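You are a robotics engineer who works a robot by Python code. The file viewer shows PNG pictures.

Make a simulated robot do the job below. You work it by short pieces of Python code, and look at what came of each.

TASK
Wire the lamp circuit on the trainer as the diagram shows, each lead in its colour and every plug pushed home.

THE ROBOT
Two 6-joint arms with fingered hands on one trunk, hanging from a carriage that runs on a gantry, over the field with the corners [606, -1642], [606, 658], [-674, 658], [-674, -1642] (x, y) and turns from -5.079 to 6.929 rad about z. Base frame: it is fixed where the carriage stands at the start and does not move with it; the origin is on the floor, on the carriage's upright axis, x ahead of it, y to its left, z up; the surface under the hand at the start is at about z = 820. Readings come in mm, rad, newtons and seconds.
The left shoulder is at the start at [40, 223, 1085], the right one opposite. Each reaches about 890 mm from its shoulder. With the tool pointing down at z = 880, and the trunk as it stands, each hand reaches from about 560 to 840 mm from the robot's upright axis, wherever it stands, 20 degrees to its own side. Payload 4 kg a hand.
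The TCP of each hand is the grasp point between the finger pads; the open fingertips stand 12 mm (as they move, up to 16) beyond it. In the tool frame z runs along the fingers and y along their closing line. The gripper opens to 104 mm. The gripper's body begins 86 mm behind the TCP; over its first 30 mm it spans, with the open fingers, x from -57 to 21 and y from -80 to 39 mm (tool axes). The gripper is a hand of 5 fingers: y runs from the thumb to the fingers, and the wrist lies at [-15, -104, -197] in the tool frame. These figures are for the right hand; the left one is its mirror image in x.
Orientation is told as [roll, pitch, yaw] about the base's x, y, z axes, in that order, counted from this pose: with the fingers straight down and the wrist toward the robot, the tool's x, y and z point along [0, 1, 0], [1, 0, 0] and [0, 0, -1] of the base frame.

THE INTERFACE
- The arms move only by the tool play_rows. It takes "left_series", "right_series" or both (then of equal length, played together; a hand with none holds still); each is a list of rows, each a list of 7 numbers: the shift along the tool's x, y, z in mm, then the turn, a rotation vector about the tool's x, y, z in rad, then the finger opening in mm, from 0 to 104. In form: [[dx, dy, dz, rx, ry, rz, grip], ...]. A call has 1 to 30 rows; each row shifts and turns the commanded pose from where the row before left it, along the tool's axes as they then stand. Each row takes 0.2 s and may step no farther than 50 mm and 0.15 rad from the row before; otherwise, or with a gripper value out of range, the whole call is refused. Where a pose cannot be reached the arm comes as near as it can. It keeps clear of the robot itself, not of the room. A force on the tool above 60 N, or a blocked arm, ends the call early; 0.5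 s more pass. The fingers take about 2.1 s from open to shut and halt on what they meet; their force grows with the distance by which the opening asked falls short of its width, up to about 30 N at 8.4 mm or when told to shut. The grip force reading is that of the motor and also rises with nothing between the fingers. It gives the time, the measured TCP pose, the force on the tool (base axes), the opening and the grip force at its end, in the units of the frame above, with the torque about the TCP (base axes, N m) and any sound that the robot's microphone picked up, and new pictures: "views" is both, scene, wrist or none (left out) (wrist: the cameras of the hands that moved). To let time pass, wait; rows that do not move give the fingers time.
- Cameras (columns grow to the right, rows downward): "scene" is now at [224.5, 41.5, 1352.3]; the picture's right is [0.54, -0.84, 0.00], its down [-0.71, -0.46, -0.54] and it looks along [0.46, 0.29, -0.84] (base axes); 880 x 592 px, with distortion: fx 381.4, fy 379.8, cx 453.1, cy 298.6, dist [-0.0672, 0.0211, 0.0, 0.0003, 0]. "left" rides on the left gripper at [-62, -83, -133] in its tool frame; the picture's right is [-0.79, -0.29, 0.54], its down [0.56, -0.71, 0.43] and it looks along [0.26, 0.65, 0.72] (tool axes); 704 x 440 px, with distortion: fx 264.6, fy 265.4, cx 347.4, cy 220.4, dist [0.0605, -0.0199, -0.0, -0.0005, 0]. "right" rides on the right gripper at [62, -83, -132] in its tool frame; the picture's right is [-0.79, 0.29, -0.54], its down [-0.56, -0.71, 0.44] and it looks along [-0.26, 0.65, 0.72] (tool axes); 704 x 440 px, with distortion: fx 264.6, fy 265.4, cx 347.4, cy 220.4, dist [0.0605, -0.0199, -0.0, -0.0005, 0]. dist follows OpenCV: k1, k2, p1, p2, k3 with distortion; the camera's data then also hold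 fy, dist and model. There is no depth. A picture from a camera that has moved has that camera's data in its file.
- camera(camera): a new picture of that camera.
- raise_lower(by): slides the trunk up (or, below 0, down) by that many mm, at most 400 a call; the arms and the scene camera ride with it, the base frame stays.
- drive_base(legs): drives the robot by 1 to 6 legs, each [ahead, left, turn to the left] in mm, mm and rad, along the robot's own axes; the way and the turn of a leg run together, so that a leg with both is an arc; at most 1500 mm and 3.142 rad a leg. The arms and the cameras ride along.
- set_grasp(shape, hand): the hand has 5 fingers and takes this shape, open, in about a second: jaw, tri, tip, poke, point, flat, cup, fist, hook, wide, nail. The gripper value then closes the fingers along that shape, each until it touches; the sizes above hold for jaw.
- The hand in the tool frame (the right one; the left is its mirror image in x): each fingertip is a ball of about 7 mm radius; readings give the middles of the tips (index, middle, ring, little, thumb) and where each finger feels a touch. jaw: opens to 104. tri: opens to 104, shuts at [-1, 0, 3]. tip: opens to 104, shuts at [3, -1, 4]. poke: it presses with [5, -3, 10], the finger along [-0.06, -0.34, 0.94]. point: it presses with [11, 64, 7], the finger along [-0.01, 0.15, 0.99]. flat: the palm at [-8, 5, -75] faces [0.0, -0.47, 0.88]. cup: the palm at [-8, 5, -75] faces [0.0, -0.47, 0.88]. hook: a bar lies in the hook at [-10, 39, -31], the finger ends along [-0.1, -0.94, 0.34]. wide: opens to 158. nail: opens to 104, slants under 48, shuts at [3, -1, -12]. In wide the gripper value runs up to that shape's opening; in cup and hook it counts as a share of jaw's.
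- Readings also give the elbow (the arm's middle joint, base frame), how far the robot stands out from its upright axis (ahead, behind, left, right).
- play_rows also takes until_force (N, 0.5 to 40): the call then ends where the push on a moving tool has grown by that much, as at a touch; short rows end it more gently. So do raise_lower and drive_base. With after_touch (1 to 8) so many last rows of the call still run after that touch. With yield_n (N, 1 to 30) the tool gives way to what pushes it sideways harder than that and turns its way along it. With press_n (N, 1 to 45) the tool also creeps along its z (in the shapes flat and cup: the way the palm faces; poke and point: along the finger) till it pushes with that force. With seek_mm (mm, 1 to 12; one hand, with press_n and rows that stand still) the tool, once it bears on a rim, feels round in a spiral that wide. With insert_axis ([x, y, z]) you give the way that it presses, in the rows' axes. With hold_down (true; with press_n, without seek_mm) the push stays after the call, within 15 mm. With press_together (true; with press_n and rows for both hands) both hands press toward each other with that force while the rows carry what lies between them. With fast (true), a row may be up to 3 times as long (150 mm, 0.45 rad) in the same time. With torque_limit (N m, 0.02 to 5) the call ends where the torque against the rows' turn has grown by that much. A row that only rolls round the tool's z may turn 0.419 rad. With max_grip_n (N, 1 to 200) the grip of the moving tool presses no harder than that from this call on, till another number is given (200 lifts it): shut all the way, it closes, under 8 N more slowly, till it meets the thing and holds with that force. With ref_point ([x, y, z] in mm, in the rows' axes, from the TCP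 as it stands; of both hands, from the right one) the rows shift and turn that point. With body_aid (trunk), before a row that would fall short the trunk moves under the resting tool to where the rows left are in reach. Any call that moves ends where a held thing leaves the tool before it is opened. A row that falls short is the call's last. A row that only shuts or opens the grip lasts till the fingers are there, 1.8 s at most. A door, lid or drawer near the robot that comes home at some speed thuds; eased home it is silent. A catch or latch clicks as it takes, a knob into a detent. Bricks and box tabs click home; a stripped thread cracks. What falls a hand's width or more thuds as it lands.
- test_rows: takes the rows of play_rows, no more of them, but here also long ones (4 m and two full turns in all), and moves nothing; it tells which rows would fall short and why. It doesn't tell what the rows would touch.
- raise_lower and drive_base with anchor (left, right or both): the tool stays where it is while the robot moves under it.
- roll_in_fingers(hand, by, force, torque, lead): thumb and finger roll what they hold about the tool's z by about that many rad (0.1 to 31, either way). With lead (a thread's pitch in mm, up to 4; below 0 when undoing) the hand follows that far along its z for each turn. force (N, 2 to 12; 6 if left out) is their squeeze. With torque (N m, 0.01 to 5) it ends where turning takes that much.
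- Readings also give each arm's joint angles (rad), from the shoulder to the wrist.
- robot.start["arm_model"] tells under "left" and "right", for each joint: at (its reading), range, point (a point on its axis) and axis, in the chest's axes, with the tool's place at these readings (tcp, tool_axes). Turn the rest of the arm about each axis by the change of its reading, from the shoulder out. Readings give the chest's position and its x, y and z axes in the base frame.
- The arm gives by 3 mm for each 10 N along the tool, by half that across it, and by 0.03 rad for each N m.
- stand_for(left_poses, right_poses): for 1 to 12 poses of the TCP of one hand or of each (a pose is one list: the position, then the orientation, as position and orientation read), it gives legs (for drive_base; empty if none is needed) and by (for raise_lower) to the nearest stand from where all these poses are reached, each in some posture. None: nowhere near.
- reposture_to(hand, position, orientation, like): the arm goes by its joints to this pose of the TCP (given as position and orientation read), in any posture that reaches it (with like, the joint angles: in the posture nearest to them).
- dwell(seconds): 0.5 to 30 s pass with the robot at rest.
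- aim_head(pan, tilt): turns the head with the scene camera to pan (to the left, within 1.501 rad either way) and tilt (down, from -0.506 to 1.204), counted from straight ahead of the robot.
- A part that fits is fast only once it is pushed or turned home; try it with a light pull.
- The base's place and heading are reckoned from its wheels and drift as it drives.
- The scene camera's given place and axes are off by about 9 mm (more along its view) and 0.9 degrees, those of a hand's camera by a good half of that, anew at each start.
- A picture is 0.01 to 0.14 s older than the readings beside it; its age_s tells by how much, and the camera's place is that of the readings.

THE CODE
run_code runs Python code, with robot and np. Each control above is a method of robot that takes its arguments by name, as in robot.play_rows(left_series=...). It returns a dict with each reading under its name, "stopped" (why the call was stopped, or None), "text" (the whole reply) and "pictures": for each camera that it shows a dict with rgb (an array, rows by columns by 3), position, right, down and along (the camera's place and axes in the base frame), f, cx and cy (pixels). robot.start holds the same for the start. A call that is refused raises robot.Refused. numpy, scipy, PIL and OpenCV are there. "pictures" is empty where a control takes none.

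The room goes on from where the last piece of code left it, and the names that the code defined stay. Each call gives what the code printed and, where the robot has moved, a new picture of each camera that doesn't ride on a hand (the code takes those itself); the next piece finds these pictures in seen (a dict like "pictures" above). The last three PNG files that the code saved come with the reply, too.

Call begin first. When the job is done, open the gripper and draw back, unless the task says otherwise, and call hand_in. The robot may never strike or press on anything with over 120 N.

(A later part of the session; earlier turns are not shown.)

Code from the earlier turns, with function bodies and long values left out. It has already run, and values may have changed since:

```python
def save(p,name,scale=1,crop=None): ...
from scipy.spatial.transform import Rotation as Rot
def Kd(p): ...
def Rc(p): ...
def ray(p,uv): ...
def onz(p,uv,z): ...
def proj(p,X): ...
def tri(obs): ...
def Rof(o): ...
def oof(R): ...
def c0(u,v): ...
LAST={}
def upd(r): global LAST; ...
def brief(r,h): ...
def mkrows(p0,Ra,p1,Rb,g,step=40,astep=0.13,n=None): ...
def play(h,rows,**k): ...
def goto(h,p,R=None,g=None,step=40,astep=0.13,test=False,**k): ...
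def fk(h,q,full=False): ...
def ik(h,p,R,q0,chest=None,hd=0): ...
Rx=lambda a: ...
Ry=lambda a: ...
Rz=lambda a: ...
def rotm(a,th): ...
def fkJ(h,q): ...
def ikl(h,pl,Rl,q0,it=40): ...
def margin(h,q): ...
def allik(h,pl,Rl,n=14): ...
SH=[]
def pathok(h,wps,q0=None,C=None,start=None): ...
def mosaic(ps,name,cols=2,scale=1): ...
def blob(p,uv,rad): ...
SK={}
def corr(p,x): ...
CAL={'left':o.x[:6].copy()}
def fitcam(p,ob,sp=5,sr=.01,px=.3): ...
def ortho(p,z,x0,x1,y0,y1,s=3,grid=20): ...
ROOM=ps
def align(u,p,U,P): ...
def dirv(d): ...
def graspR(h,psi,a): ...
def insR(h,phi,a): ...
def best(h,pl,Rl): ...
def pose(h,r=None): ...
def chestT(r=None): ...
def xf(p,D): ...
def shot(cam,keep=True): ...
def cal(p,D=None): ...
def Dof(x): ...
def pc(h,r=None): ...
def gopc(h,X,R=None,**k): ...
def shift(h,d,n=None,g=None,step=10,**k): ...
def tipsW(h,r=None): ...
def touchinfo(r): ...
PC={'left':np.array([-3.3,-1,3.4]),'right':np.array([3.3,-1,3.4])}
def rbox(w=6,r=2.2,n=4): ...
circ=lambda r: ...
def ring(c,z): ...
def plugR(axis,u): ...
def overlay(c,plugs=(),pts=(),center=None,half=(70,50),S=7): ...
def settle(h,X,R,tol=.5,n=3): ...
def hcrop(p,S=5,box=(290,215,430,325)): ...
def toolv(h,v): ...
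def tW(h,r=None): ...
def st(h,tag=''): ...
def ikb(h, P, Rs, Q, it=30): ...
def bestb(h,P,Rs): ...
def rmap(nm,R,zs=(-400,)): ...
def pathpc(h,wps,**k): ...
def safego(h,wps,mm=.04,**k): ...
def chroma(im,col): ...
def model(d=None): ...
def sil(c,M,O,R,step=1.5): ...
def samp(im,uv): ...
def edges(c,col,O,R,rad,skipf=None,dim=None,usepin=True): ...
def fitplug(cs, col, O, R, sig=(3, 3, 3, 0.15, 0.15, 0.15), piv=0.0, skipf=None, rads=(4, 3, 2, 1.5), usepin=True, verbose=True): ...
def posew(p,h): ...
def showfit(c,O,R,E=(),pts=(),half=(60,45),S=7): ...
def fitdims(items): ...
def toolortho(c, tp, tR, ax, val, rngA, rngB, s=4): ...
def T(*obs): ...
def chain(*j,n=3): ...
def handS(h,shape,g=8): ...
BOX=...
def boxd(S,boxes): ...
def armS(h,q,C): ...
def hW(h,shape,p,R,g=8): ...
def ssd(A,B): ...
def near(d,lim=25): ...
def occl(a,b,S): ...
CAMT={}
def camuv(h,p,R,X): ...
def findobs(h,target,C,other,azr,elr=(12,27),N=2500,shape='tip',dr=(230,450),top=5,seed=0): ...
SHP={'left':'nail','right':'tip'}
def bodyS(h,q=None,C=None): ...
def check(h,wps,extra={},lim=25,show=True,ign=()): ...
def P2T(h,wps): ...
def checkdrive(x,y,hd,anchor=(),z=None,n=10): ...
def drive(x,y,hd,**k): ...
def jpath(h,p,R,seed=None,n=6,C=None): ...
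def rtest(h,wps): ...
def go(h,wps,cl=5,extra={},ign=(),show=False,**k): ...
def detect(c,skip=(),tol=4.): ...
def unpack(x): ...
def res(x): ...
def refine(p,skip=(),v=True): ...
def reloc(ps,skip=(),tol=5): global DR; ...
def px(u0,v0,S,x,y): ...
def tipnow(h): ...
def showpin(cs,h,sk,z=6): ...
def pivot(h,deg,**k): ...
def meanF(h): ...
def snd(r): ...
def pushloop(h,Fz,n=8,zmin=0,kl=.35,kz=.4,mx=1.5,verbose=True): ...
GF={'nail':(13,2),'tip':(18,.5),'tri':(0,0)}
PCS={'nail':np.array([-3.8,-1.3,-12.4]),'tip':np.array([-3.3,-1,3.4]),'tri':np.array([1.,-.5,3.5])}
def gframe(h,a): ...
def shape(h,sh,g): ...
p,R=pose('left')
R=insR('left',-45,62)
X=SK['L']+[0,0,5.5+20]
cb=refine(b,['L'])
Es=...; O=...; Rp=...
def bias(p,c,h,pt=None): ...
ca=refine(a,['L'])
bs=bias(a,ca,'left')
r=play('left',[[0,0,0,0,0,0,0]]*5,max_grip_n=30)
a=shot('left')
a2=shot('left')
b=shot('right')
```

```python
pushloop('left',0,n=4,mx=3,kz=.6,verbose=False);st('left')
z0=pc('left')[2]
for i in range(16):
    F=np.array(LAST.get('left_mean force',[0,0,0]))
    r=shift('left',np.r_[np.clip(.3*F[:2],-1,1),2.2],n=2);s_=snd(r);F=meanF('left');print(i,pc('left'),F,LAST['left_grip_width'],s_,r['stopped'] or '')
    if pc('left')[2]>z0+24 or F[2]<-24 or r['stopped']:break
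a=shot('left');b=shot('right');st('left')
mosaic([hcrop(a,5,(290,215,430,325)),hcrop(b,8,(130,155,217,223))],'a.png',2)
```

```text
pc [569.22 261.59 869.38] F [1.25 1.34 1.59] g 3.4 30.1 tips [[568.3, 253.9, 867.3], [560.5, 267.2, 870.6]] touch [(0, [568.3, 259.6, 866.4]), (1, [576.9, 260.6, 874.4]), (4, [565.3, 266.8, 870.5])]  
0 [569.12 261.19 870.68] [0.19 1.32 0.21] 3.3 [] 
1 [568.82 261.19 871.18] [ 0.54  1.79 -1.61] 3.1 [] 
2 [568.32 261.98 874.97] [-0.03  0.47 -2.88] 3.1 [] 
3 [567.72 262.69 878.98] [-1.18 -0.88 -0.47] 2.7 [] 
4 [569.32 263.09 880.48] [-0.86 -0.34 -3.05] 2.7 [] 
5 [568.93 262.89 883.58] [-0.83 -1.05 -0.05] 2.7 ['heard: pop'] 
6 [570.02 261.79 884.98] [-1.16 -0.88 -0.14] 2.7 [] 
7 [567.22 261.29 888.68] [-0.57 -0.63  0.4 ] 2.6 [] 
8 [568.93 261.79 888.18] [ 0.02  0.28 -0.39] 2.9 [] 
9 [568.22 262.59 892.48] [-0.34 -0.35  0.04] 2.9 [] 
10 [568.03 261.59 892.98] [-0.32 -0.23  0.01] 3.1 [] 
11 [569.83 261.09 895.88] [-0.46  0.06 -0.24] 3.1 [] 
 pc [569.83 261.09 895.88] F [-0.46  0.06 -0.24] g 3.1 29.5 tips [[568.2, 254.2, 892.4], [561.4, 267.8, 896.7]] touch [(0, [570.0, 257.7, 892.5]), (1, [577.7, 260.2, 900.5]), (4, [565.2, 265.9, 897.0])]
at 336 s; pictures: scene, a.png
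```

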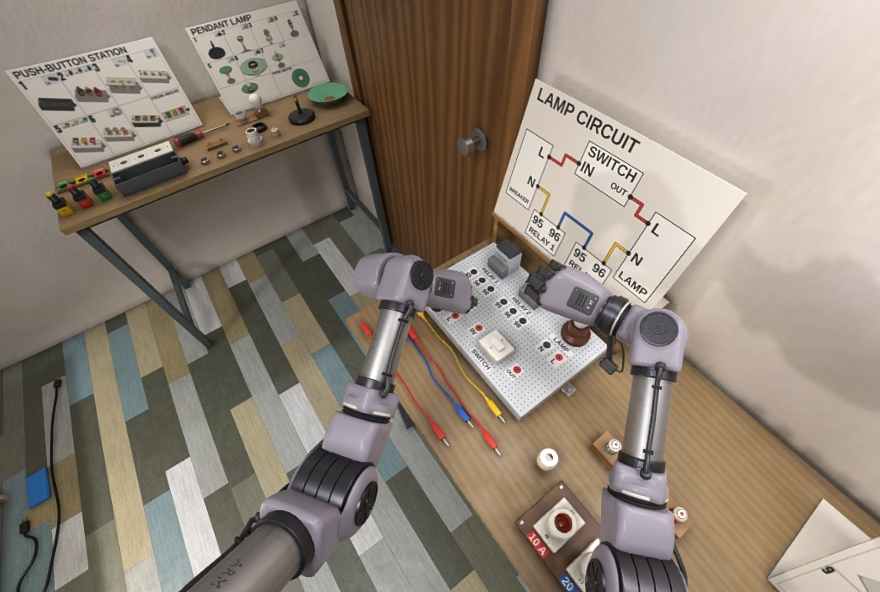

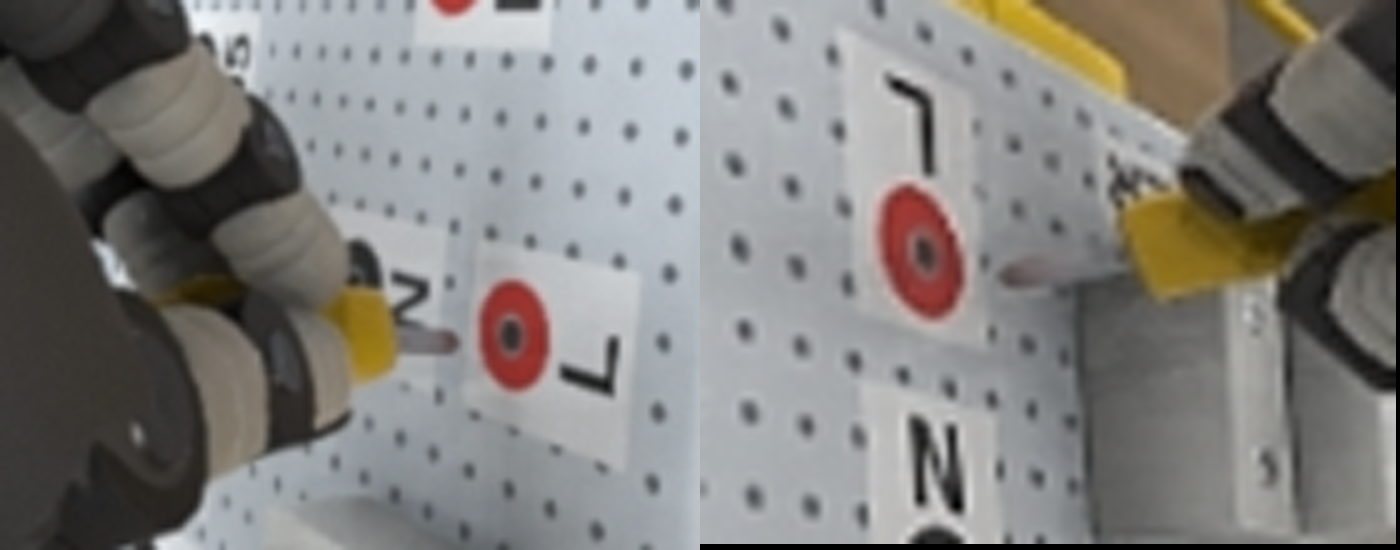

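```python
ca=refine(a);cb=refine(b)
tip,e1=tri([(ca,px(290,215,5,459,342)),(cb,px(130,155,8,1001-700,273))]);print(tip,e1)
ax=tip-np.array([569.5,262.5,896]);ax/=np.linalg.norm(ax)
O,Rp,Es=fitplug([ca,cb],'y',tip-ax*17.8,plugR(ax,dirv(-50)),sig=(.5,.5,.5,.1,.1,.4),piv=17.8,skipf=lambda X,k:k=='b' and (X[2]<-9),rads=(3,2,1.5))
print(O+Rp[:,2]*17.8,Rp,bias(a,ca,'left'))
mosaic([showfit(c,O,Rp,E,[SK['L']],hf,S) for c,E,hf,S in [(ca,Es[0],(35,28),10),(cb,Es[1],(35,28),10)]],'a.png')
save(b,'b.png',3,(60,40,330,260))
```

```text
left 7 sockets; shift [ 1.31  0.63 -0.06] [-0.1  1.9 -0.2] err 0.11
right 8 sockets; shift [-0.65  0.59  0.48] [-1.8 -1.3 -0.2] err 0.12
[573.8  267.65 858.12] [array([-0.,  0.]), array([-0., -0.])]
fit d [ 0.05 -0.23 -0.39] [-3.02  1.29 10.71] sd [0.23 0.25 0.15] [0.78 0.68 2.45] n [46, 45] med 0.09
[573.97 267.71 858.54] [[ 0.49 -0.87  0.08]
 [-0.87 -0.49  0.09]
 [-0.03 -0.11 -0.99]] [-0.91  0.49 -1.44]
at 336 s; pictures: a.png, b.png
```

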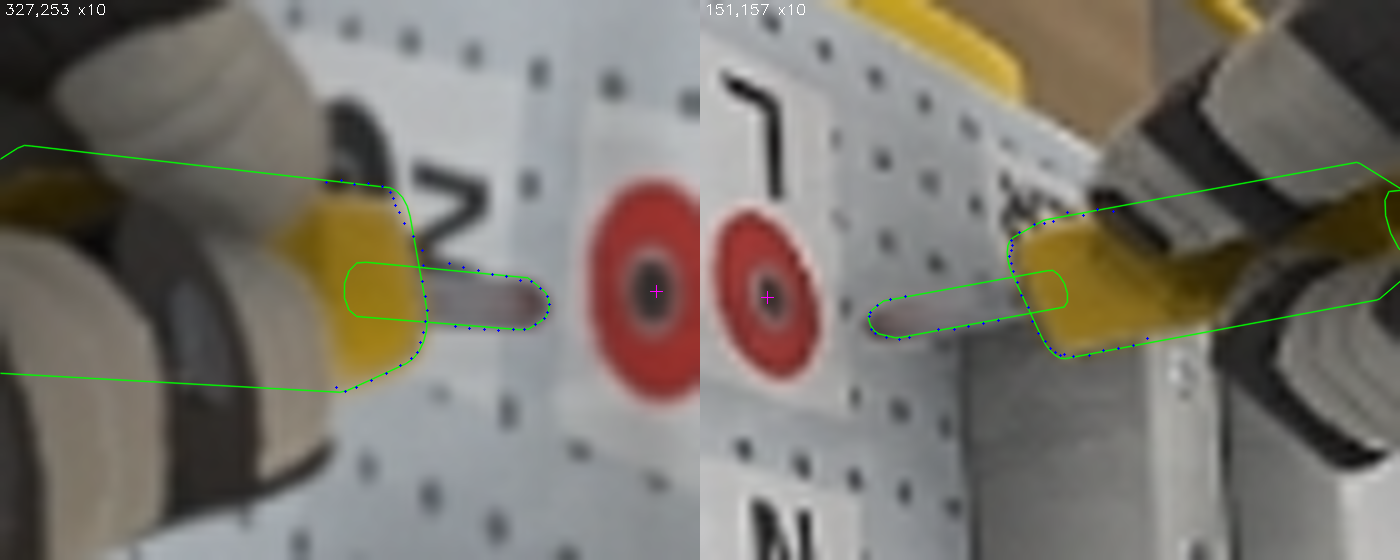

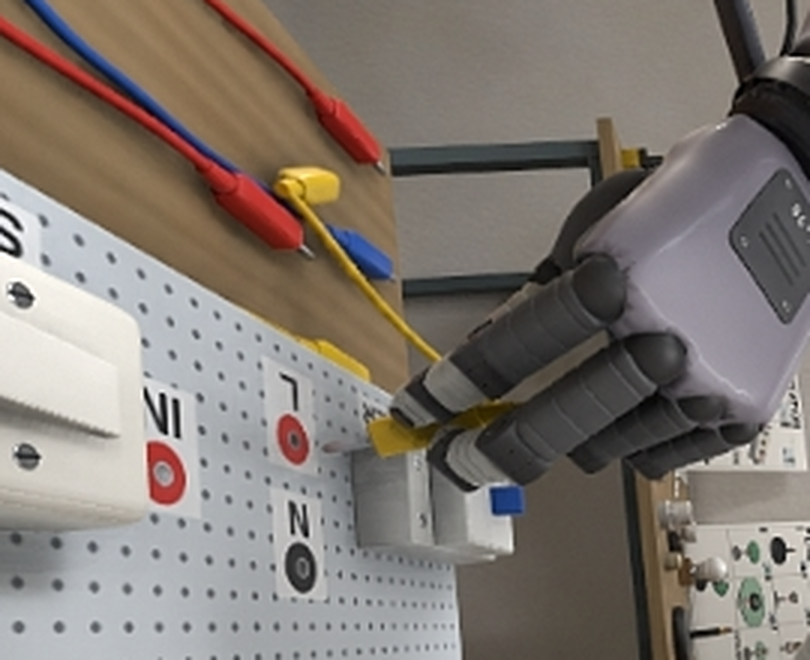

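```python
def sethold(c,O,Rp):
    global HP
    HP=(Rc(c).T@(O-c['position']),Rc(c).T@Rp)
def plugW(c): return c['position']+Rc(c)@HP[0],Rc(c)@HP[1]
sethold(ca,O,Rp);REF=a
Ss=[q for q in SH if q['cam']=='scene'];q=cal(Ss[1])
print(q['position'],onz(q,(721,441),820),onz(q,(766,380),820),onz(q,(879,560),820))
q2=cal(ROOM[2]);print(tri([(q,np.array([864,315.])),(q2,np.array([41/.85,(798-503)/.85]))]),onz(q2,(178/.85,(879-503)/.85),820),onz(q2,(247/.85,(765-503)/.85),820))
print(onz(q,(519,371),820),onz(q,(496,421),835),onz(q,(567,489),835),onz(q,(535,383),835),onz(q,(558,352),845),onz(q,(640,417),845))
```

```text
[ 230.5    60.55 1498.19] [840.33 -60.92 820.  ] [1066.38  -94.75  820.  ] [ 789.26 -297.67  820.  ]
(array([-493.86,  235.83, 1897.06]), [array([-5.4,  3.8]), array([-4. , -4.5])]) [ 678.24 -423.79  820.  ] [ 671.34 -821.58  820.  ]
[719.59 331.96 820.  ] [577.37 285.78 835.  ] [555.08 113.68 835.  ] [705.16 281.53 835.  ] [805.46 288.55 845.  ] [766.49  79.08 845.  ]
at 336 s; pictures: none, as the robot has not moved
```

```python
BOX.update(card1=(660,900,-830,-400,800,900),card2=(700,900,-830,-400,800,1000),card3=(745,900,-830,-400,800,1110))
C=chestT();FCFG=(134,-271,40,1289);OBSF=pose('right')
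p,R=pose('right');PARK=(C[1].T@(p-C[0])+[-110,-130,60],C[1].T@R)
go('right',[(C[0]+C[1]@PARK[0],C[1]@PARK[1])],cl=30,show=True);print(LAST['right_joint angles'])
def reach(h,wps,cfg):
    C=(np.array([cfg[0],cfg[1],cfg[3]],float),Rz(cfg[2]));w=P2T(h,wps)
    B,Q,S=bestb(h,[C[1].T@(p-C[0]) for p,R in w],[C[1].T@R for p,R in w]);return B.round(2),S.round(2)
R=insR('left',-45,62)
wp=[((571,266,930),R),((480,290,1000),R),((470,280,1110),R),((620,-20,1110),R),((630,20,1050),R),((681,198,930),R),((681,198,870),R)]
for cfg in [(134,-271,40,1400),(0,-280,10,1400),(-20,-280,0,1400),(0,-330,15,1420),(-50,-280,0,1440)]:print(cfg,*reach('left',wp,cfg))
```

```text
ok  m0.32 e0.000 sv0.39 [ 0.3  0.3  2.   1.4 -1.2 -1.5] {}
[0.321, 0.337, 0.0, 2.005, 1.408, -1.196, -1.525]
(134, -271, 40, 1400) [ 0.31  0.48  0.27 -1.   -1.   -1.   -1.  ] [0.4  0.52 0.47 0.   0.   0.   0.  ]
(0, -280, 10, 1400) [ 0.79  0.91  0.7   0.13  0.25 -1.   -1.  ] [0.35 0.42 0.33 0.52 0.53 0.   0.  ]
(-20, -280, 0, 1400) [ 1.01  0.86 -1.    0.37  0.49  0.52 -1.  ] [0.34 0.29 0.   0.5  0.52 0.13 0.  ]
(0, -330, 15, 1420) [-1.    0.85  0.67  0.17  0.27 -1.   -1.  ] [0.   0.39 0.42 0.54 0.54 0.   0.  ]
(-50, -280, 0, 1440) [ 0.75  1.06  0.78  0.38  0.47 -1.   -1.  ] [0.21 0.33 0.25 0.53 0.52 0.   0.  ]
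at 337 s; pictures: scene
```

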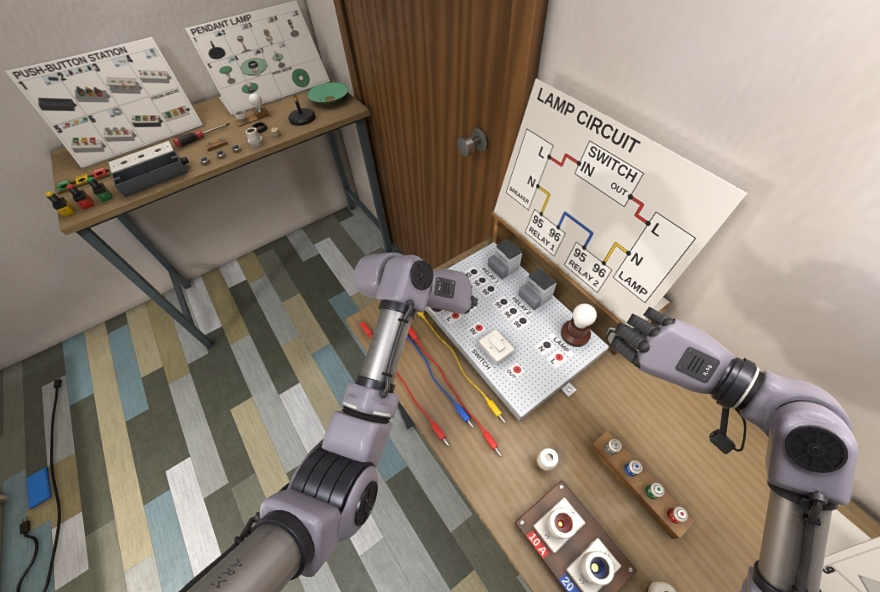

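```python
R=pose('left')[1]
go('left',P2T('left',[((560,266,930),R),((480,275,965),R)]),step=10,show=True);st('left')
b1=shot('right')
r=upd(robot.raise_lower(by=70));st('left');b2=shot('right')
r=upd(robot.raise_lower(by=70));upd(robot.dwell(seconds=2));st('left');b3=shot('right');a=shot('left')
mosaic([hcrop(q,2,(0,0,352,300)) for q in (b1,b2,b3)]+[hcrop(a,1.3,(170,0,704,440))],'a.png',2)
```

```text
ok  m0.32 e0.000 sv0.53 [ 0.7 -0.1  1.4  0.5 -1.5 -1.5] {}
ok  m0.34 e0.000 sv0.49 [ 0.5  0.1  1.7  0.7 -1.7 -1.4] {}
 pc [479.02 273.56 966.18] F [-0.4  0.1 -0.2] g 3.1 29.9 tips [[477.4, 266.7, 962.7], [470.6, 280.3, 967.0]] touch [(0, [478.7, 270.4, 963.2]), (1, [488.2, 272.5, 971.3]), (4, [475.3, 277.9, 967.1])]  
 pc [ 480.03  272.96 1036.18] F [-0.6 -0.6 -0.2] g 3.1 29.7 tips [[478.4, 266.1, 1032.8], [472.1, 278.3, 1037.2]] touch [(0, [479.9, 270.8, 1033.3]), (1, [488.2, 271.8, 1040.9]), (4, [476.1, 277.4, 1037.3])]  
 pc [ 479.33  273.16 1105.79] F [-0.1  -0.07 -0.35] g 3.0 30.0 tips [[477.7, 266.3, 1102.3], [471.4, 278.5, 1106.8]] touch [(0, [480.1, 269.9, 1102.9]), (1, [487.8, 272.3, 1111.1]), (4, [475.9, 277.4, 1106.5])]
at 345 s; pictures: scene, a.png
```

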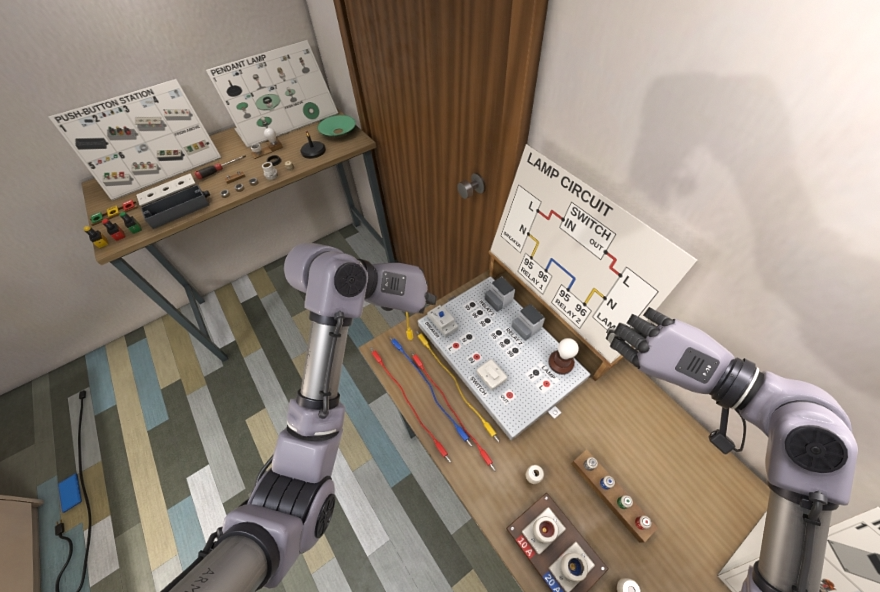

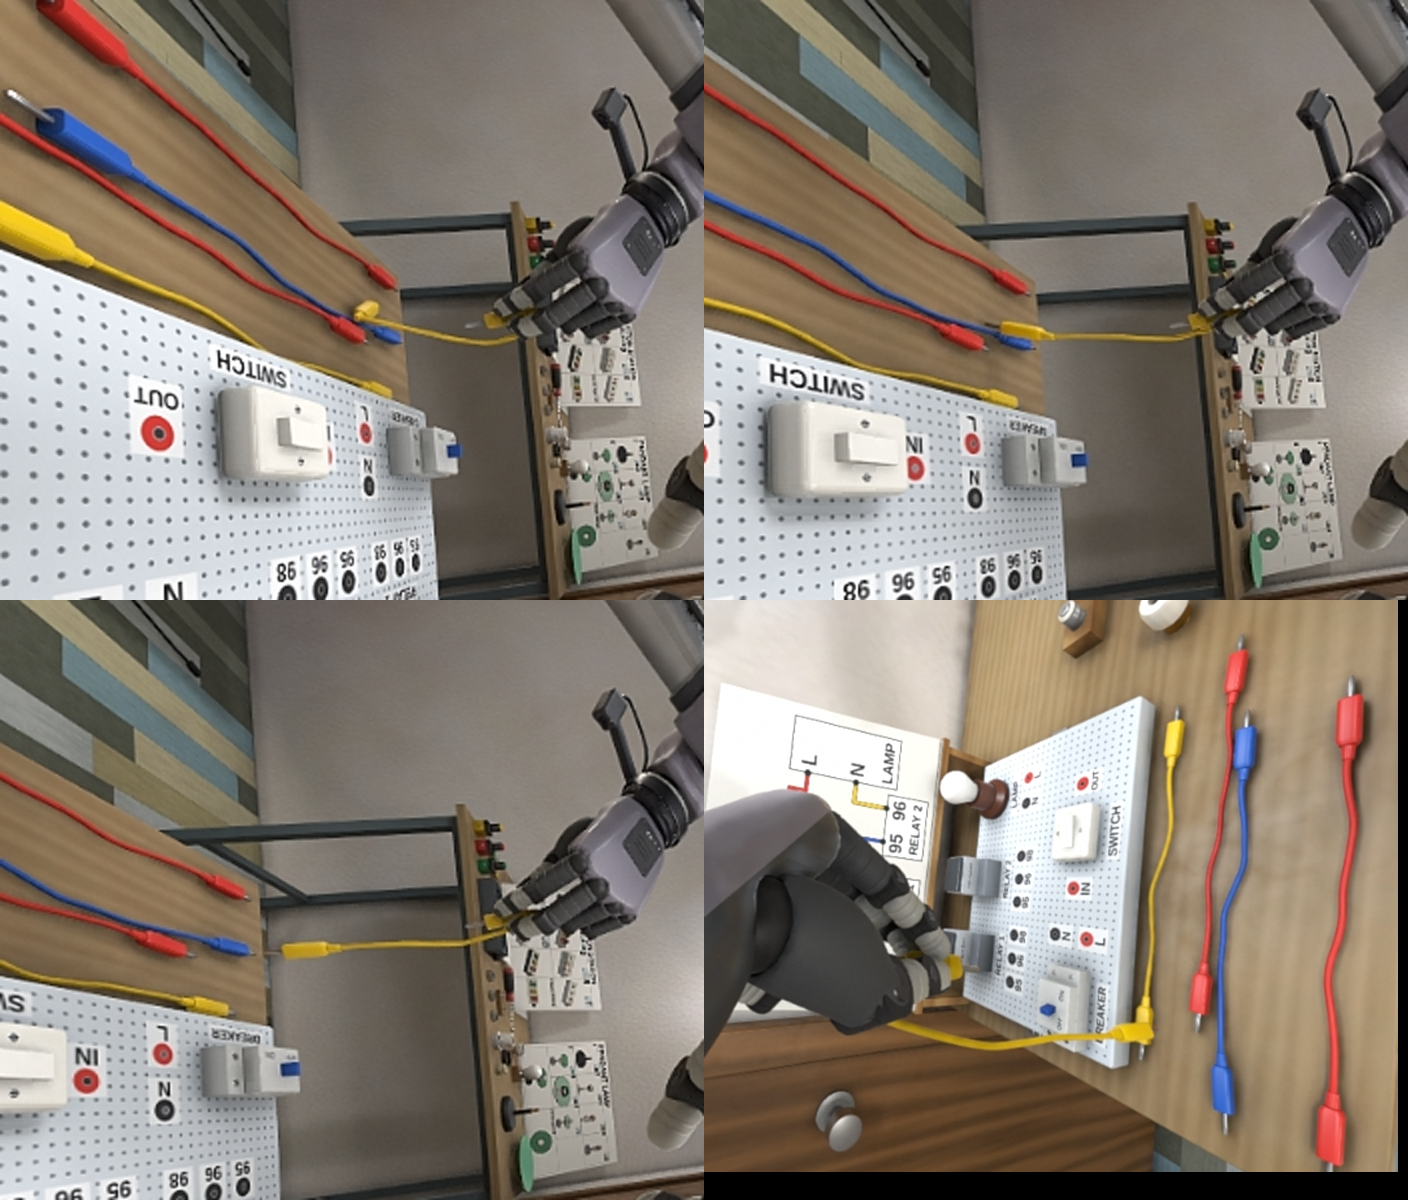

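```python
ca=refine(a);cb=refine(b3)
Xb,e=tri([(ca,np.array([499,332.])),(cb,np.array([152.5,175]))]);print(Xb,e,Xb-pc('left'))
HANG=Xb-pc('left')+[0,0,-35]
checkdrive(50,-250,0,anchor=('left',))
wp=[((480,273,1130),R),((560,120,1130),R),((610,-25,1130),R),((610,-25,1070),R),((630,40,1020),R),((681,198,930),R)]
for cfg in [(50,-250,0,1430),(20,-280,0,1430),(20,-280,0,1330)]:print(cfg,*reach('left',wp,cfg))
```

```text
left 12 sockets; shift [ 0.14  0.55 -0.35] [-1.2  0.8  0.5] err 0.09
right 8 sockets; shift [ 0.15 -0.06 -0.01] [ 0.2  1.4 -0.1] err 0.09
[480.62 326.13 917.79] [array([-0.,  0.]), array([-0., -0.])] [   1.29   52.97 -187.99]
drive BAD margin 0.37 {}
(50, -250, 0, 1430) [-1.    0.33  0.21  0.23  0.47  0.77] [0.   0.29 0.41 0.45 0.48 0.38]
(20, -280, 0, 1430) [-1.    0.47  0.35  0.35  0.55  0.79] [0.   0.33 0.44 0.47 0.5  0.27]
(20, -280, 0, 1330) [-1.    0.39  0.18  0.33  0.53  0.85] [0.   0.26 0.38 0.41 0.46 0.42]
at 345 s; pictures: none, as the robot has not moved
```

```python
r=upd(robot.raise_lower(by=35))
assert checkdrive(20,-280,0)
r=drive(20,-280,0);upd(robot.dwell(seconds=2));st('left')
R=insR('left',-40,62)
go('left',P2T('left',[((615,-25,1135),R)]),step=8,astep=.05,show=True);upd(robot.dwell(seconds=3))
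r=upd(robot.aim_head(pan=0.7,tilt=1.0))
ps=[shot('scene'),shot('left')];reloc(ps)
save(ps[1],'a.png',2)
```

```text
drive ok margin 9.00 {}
base [  19.38 -280.84 1462.8 ] 1.0 None
 pc [ 627.86  -72.55 1140.48] F [-0.04 -0.09 -0.32] g 3.0 29.5 tips [[622.3, -76.9, 1137.0], [624.9, -63.4, 1141.5]] touch [(0, [627.2, -75.4, 1136.6]), (1, [633.8, -77.8, 1145.4]), (4, [627.8, -66.6, 1141.3])]  
ok  m0.29 e0.000 sv0.46 [ 0.4 -0.1  1.8  0.  -1.5 -0.9] {}
drift [-0.63  1.56] -0.0 [5, 4] res 0.64 0.34
at 359 s; pictures: scene, a.png
```

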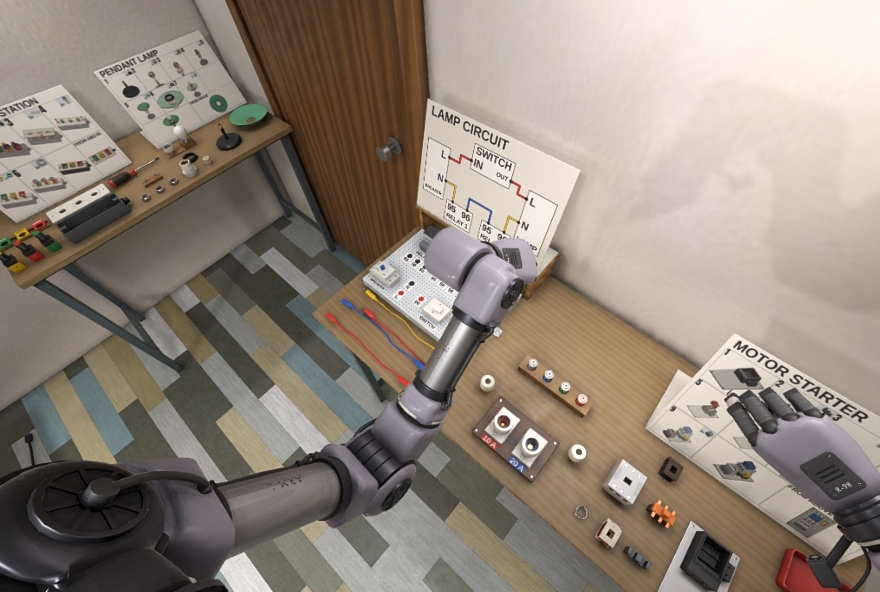

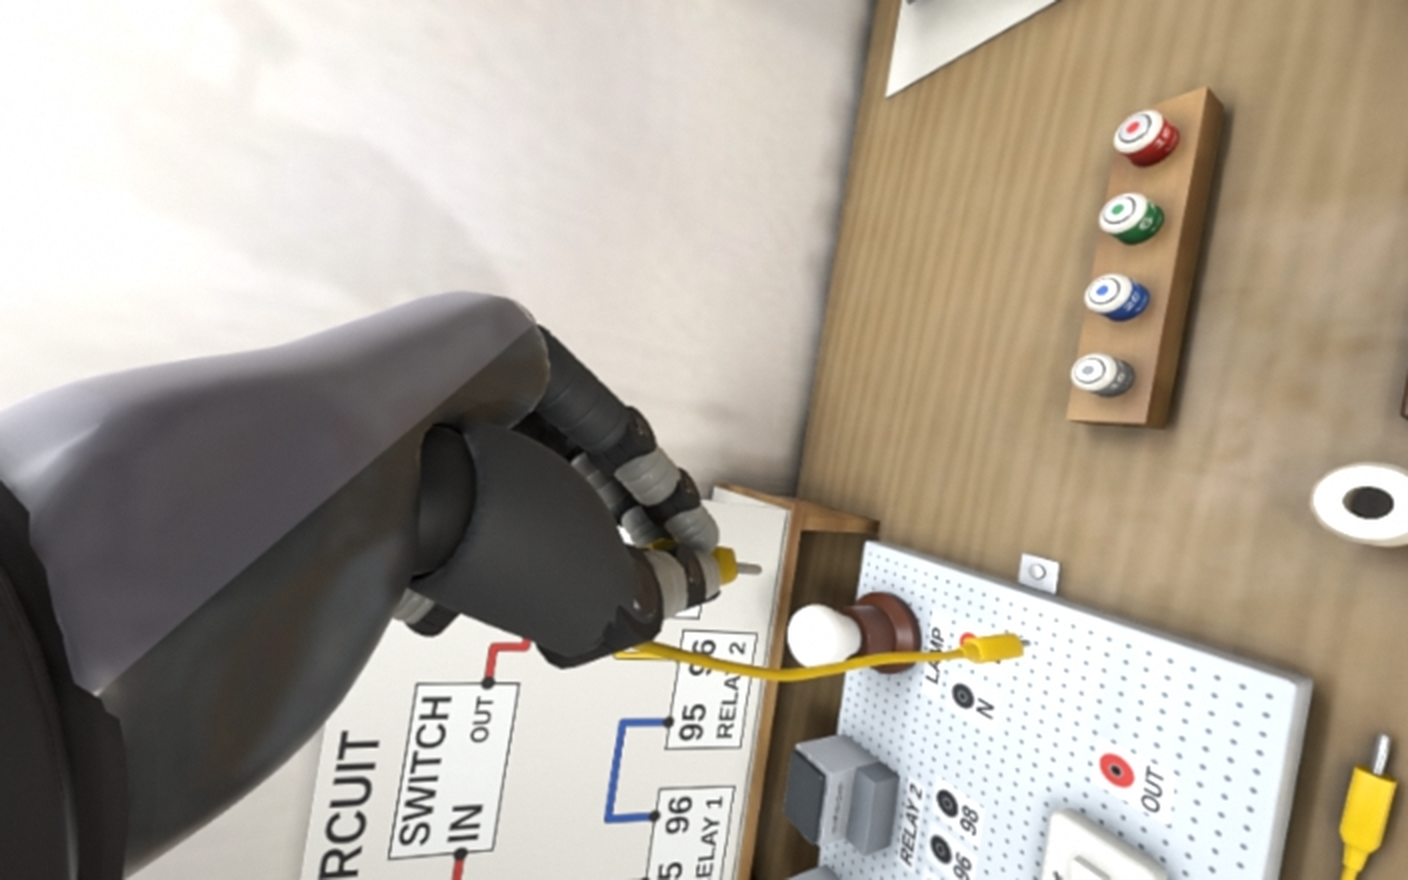

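```python
ca=refine(ps[1]);X=onz(ca,(515,322),pc('left')[2]-223);print(X)
d=np.array([622,28,0])-X;d[2]=0
shift('left',d,step=3);upd(robot.dwell(seconds=1.5))
r=upd(robot.raise_lower(by=float(853+223-pc('left')[2])));upd(robot.dwell(seconds=1.5));st('left');a1=shot('left')
shift('left',dirv(75)*45+[0,0,-32],step=4);upd(robot.dwell(seconds=1));a2=shot('left')
shift('left',dirv(72)*40+[0,0,-45],step=4);upd(robot.dwell(seconds=1));st('left');a3=shot('left')
mosaic([hcrop(q,2,(330,140,680,440)) for q in (a1,a2,a3)],'a.png',2)
```

```text
left 4 sockets; shift [0.05 0.47 0.46] [-0.   0.3  0.3] err 0.11
[615.26  21.77 911.28]
 pc [ 621.11  -14.88 1075.58] F [ 0.09 -0.07 -0.4 ] g 3.1 29.7 tips [[620.1, -21.8, 1072.2], [612.2, -10.0, 1076.5]] touch [(0, [622.6, -17.5, 1071.4]), (1, [629.2, -15.3, 1080.9]), (4, [616.6, -10.7, 1076.3])]  
 pc [645.21  65.81 997.28] F [-0.11  0.05 -0.08] g 3.1 30.2 tips [[644.2, 58.8, 993.9], [636.3, 70.7, 998.1]] touch [(0, [647.1, 64.4, 993.6]), (1, [653.8, 66.2, 1002.5]), (4, [641.0, 69.0, 998.0])]
at 373 s; pictures: scene, a.png
```

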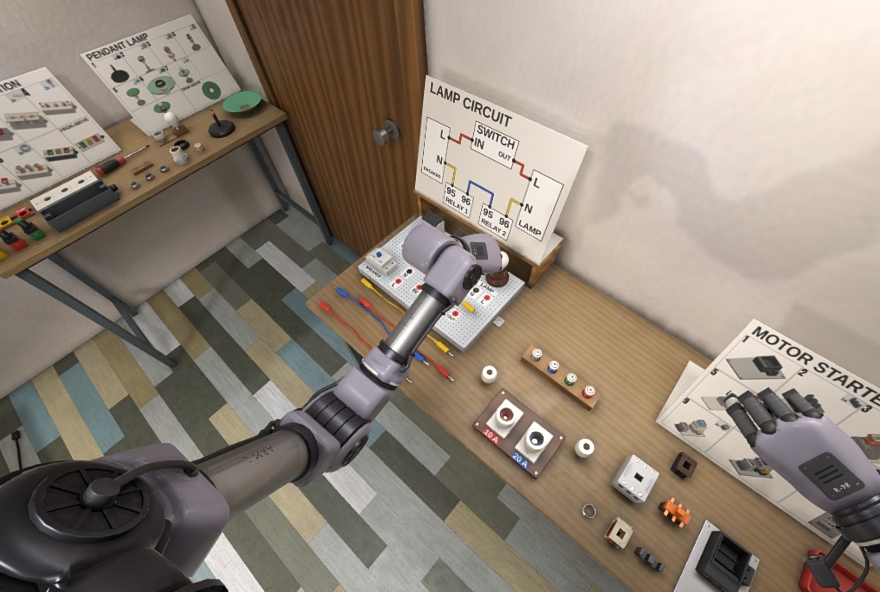

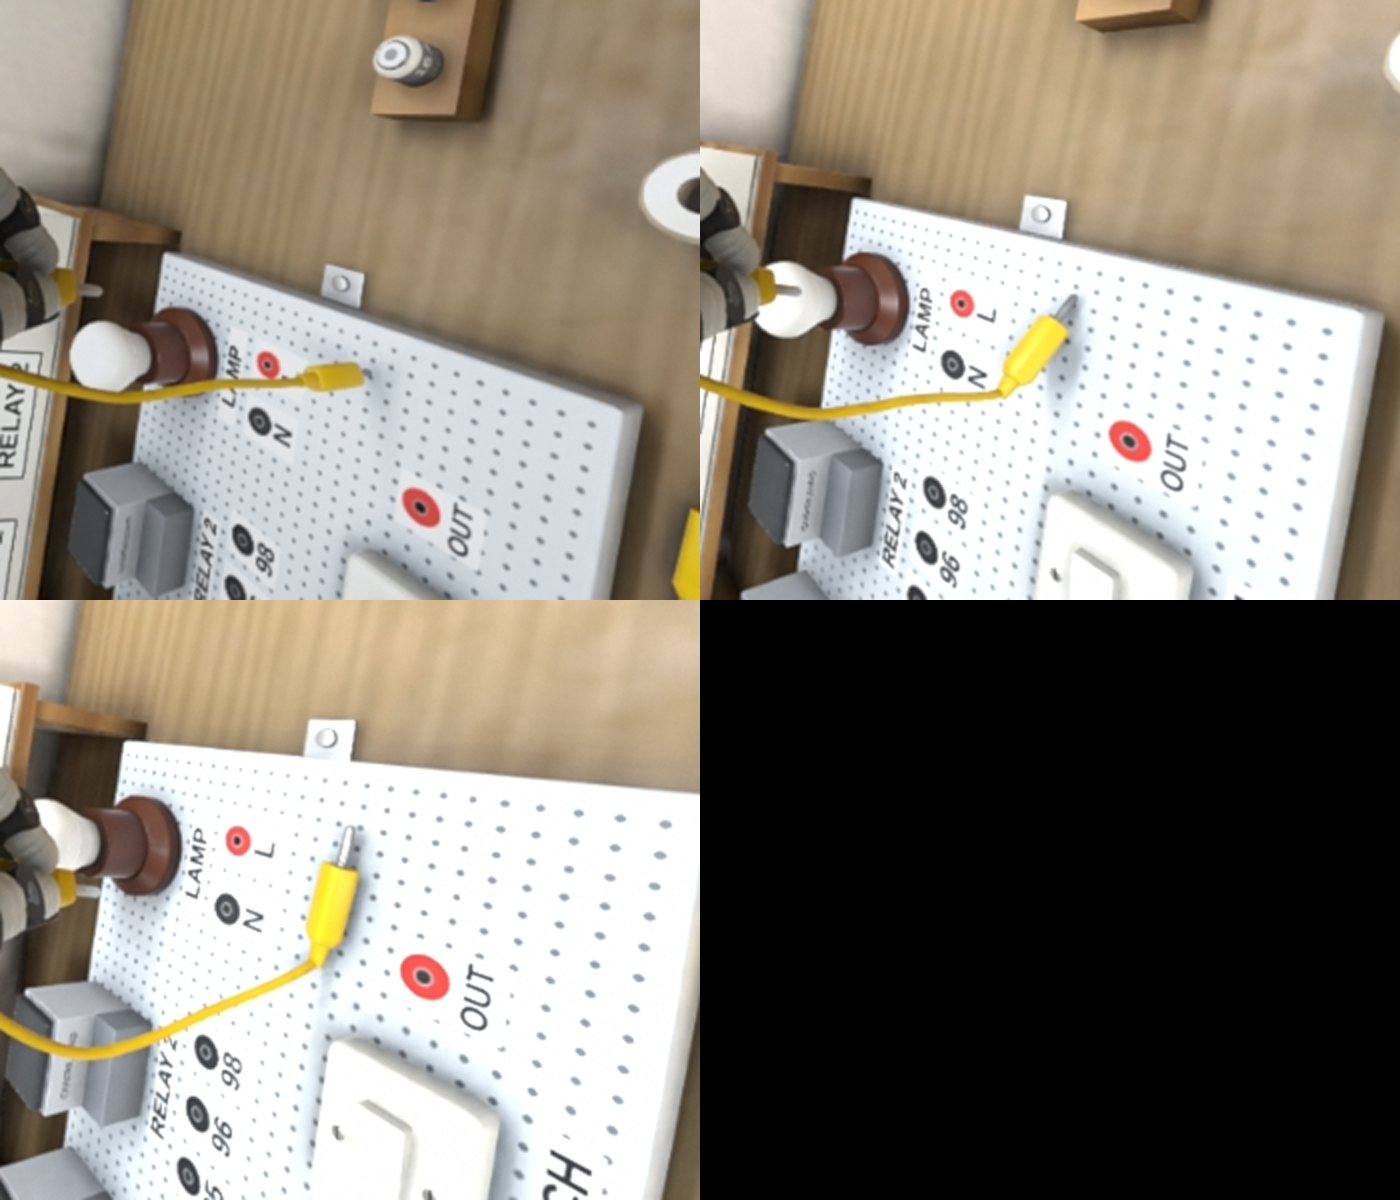

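```python
def uprightR(h,phi=None):
    # hand orientation that makes the held plug vertical (and its pinch line at phi)
    ax=Rc(corr_cam(h))@HP[1][:,2];p,R=pose(h)
    R2=Rot.align_vectors([[0,0,-1]],[ax])[0].as_matrix()@R
    if phi is not None:
        u=R2@gframe(h,0)[0];R2=Rz(phi-np.degrees(np.arctan2(u[1],u[0])))@R2
    return R2
def corr_cam(h):
    p,R=pose(h);M=R@CAMT[h][1];return corr(dict(position=p+R@CAMT[h][0],right=M[:,0],down=M[:,1],along=M[:,2]),CAL[h])
def tipT(h):
    O,Rp=plugW(corr_cam(h));p,R=pose(h);return R.T@(O+Rp[:,2]*17.8-p)
R=uprightR('left',-45);tt=tipT('left');print(tt)
r=upd(robot.raise_lower(by=-90,anchor='left'))
go('left',[(np.array([660,130,935.])-R@tt,R),(SK['R2_96']+[0,0,40]-R@tt,R)],step=8,show=True);upd(robot.dwell(seconds=1));st('left')
a=shot('left');ca=refine(a);O,Rp=plugW(ca);print(O+Rp[:,2]*17.8,Rp[:,2])
save(a,'a.png',2);save(overlay(ca,[(O,Rp)],[SK['R2_96']],O,(50,35),8),'b.png')
```

```text
[-9.32  0.42 39.91]
ok  m0.61 e0.000 sv0.50 [ 0.6  0.4  1.5  0.6 -1.4 -0.9] {}
ok  m0.68 e0.000 sv0.38 [ 0.7  0.4  1.1  0.7 -1.2 -1.1] {}
 pc [677.47 196.37 927.3 ] F [-0.13 -0.12 -0.27] g 4.0 21.7 tips [[675.6, 189.3, 924.6], [669.1, 202.1, 928.4]] touch [(0, [678.9, 194.3, 923.9]), (1, [685.8, 195.8, 930.3]), (4, [674.4, 200.4, 928.1])]  
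left 7 sockets; shift [ 0.35 -0.09  0.97] [-2.5 -3.2  1.3] err 0.11
[681.59 197.73 890.49] [-0.  0. -1.]
at 381 s; pictures: scene, a.png, b.png
```

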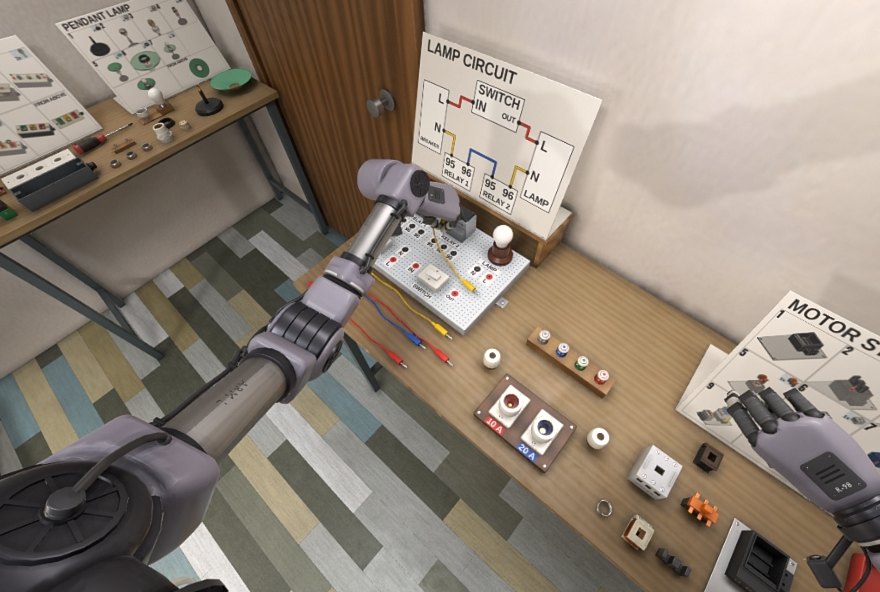

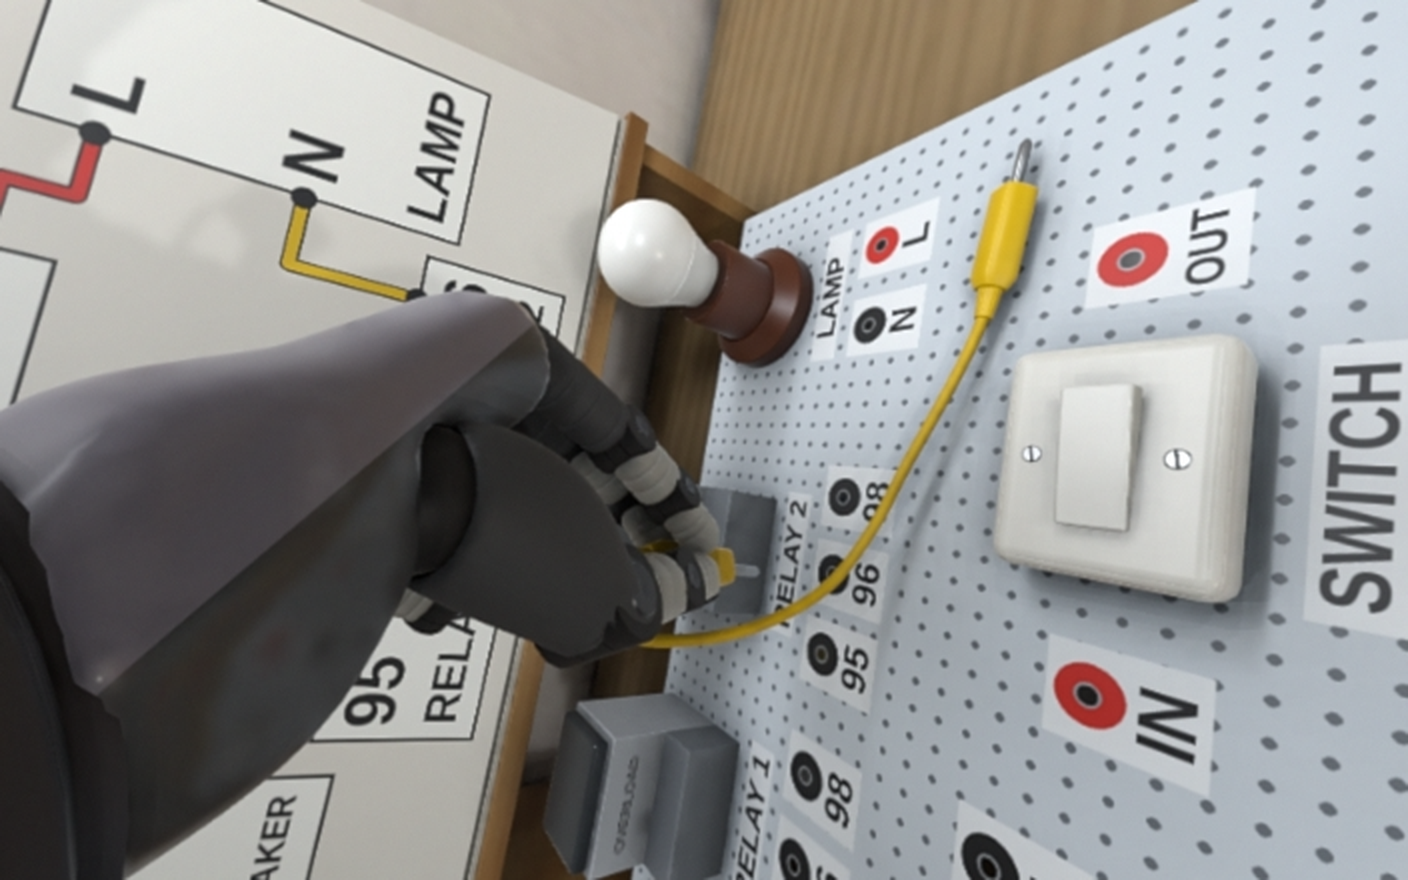

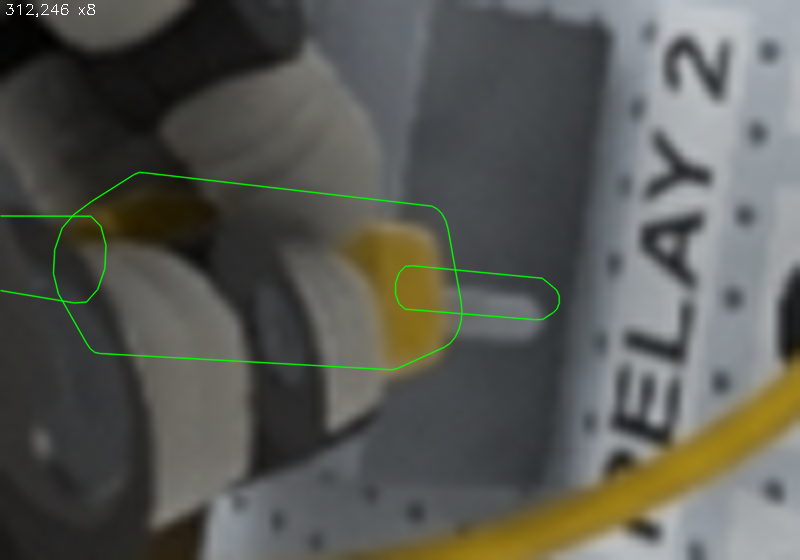

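```python
OCC=set()
def look(h,col,refit=True,sig=(.8,.8,.8,.04,.04,.15),cut=-8,v=True):
    a=shot(h);c=refine(a,OCC,v=False);O,Rp=plugW(c);E=()
    if refit:
        O,Rp,Es=fitplug([c],col,O,Rp,sig=sig,piv=-12,skipf=lambda X,k:k=='b' and X[2]<cut,rads=(4,3,2,1.5),verbose=v);sethold(c,O,Rp);E=Es[0]
    return a,c,O,Rp,E
def approach(h,sock,col,hgt,n=2,refit=True):
    for i in range(n+1):
        a,c,O,Rp,E=look(h,col,refit and i==0);t=O+Rp[:,2]*17.8;d=SK[sock]+[0,0,hgt]-t
        print('tip-socket',t-SK[sock],'axis',Rp[:,2],'nsock',len(detect(cal(a),OCC)))
        if i==n or (np.linalg.norm(d[:2])<.6 and abs(d[2])<1.5):break
        shift(h,d,step=4);upd(robot.dwell(seconds=.5))
    return a,c,O,Rp,E
a,c,O,Rp,E=approach('left','R2_96','y',5)
save(showfit(c,O,Rp,(),[SK['R2_96']],(70,50),7),'b.png')
```

```text
fit d [-1.13 -1.85  0.04] [0.29 0.16 5.78] sd [0.4  0.87 0.79] [1.34 0.83 3.42] n [46] med 0.05
tip-socket [ 1.6   1.5  40.16] axis [ 0.01  0.   -1.  ] nsock 7
tip-socket [ 0.41 -0.07  5.04] axis [ 0.01  0.   -1.  ] nsock 7
at 384 s; pictures: scene, b.png
```

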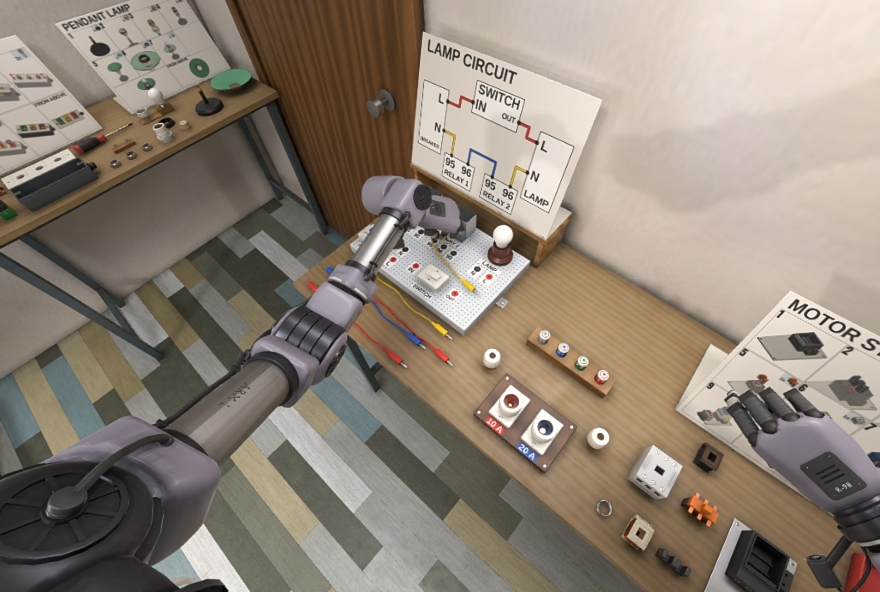

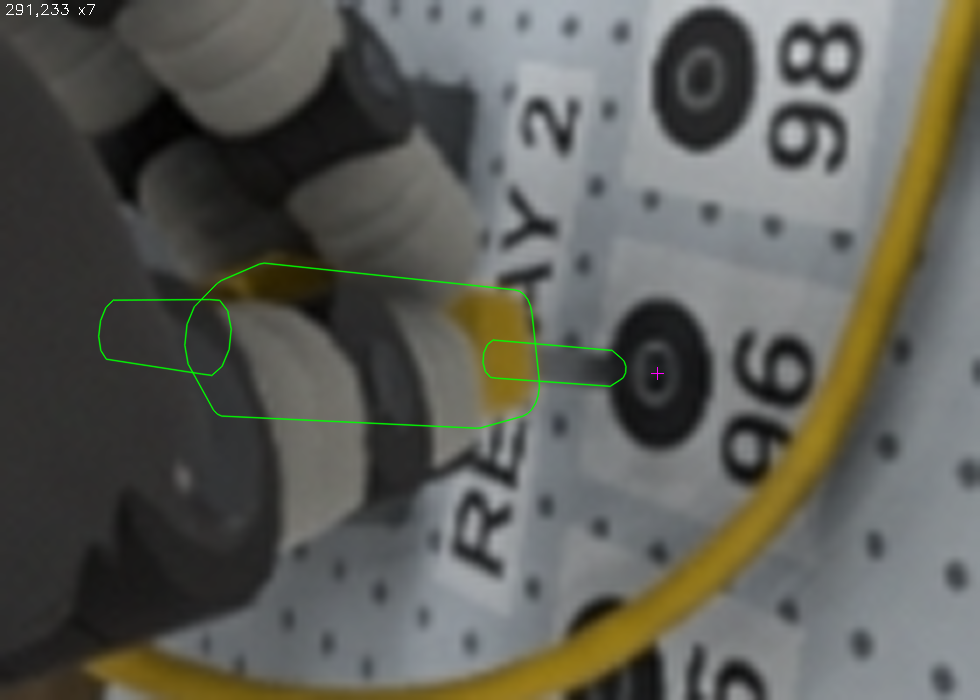

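```python
def enter(h,sock,dist=11):
    r=shift(h,(0,0,-dist),step=.8,until_force=3)
    a,c,O,Rp,E=look(h,None,False);t=O+Rp[:,2]*17.8;print('after feeling: tip-socket',t-SK[sock],'stopped' if r['stopped'] else 'free')
    return (t-SK[sock])[2],c,O,Rp
def home(h,sock,Fmax=17,n=22):
    F=meanF(h);heard=[];top=0
    for i in range(n):
        d=np.r_[np.clip(.35*F[:2],-1.2,1.2),-np.clip(.45*(Fmax+1-F[2]),0,2.2)]
        r=shift(h,d,n=2);s_=snd(r);F=meanF(h);s_+=snd(LAST);heard+=s_
        print('  %d z %.1f F'%(i,pc(h)[2]),F.round(1),s_ or '',r['stopped'] or '')
        top+=F[2]>Fmax-2.5
        if r['stopped'] or (heard and top>=1) or top>=3 or pc(h)[2]<862:break
    a,c,O,Rp,E=look(h,None,False);print('face-socket (if no slip)',O-SK[sock],heard)
    return heard,c,O,Rp
dz,c,O,Rp=enter('left','R2_96')
if dz<-2.5: heard,c,O,Rp=home('left','R2_96')
save(overlay(c,[],[SK['R2_96']],SK['R2_96'],(70,50),7),'b.png')
```

```text
after feeling: tip-socket [ 0.9  -0.6  -0.25] stopped
at 386 s; pictures: scene, b.png
```

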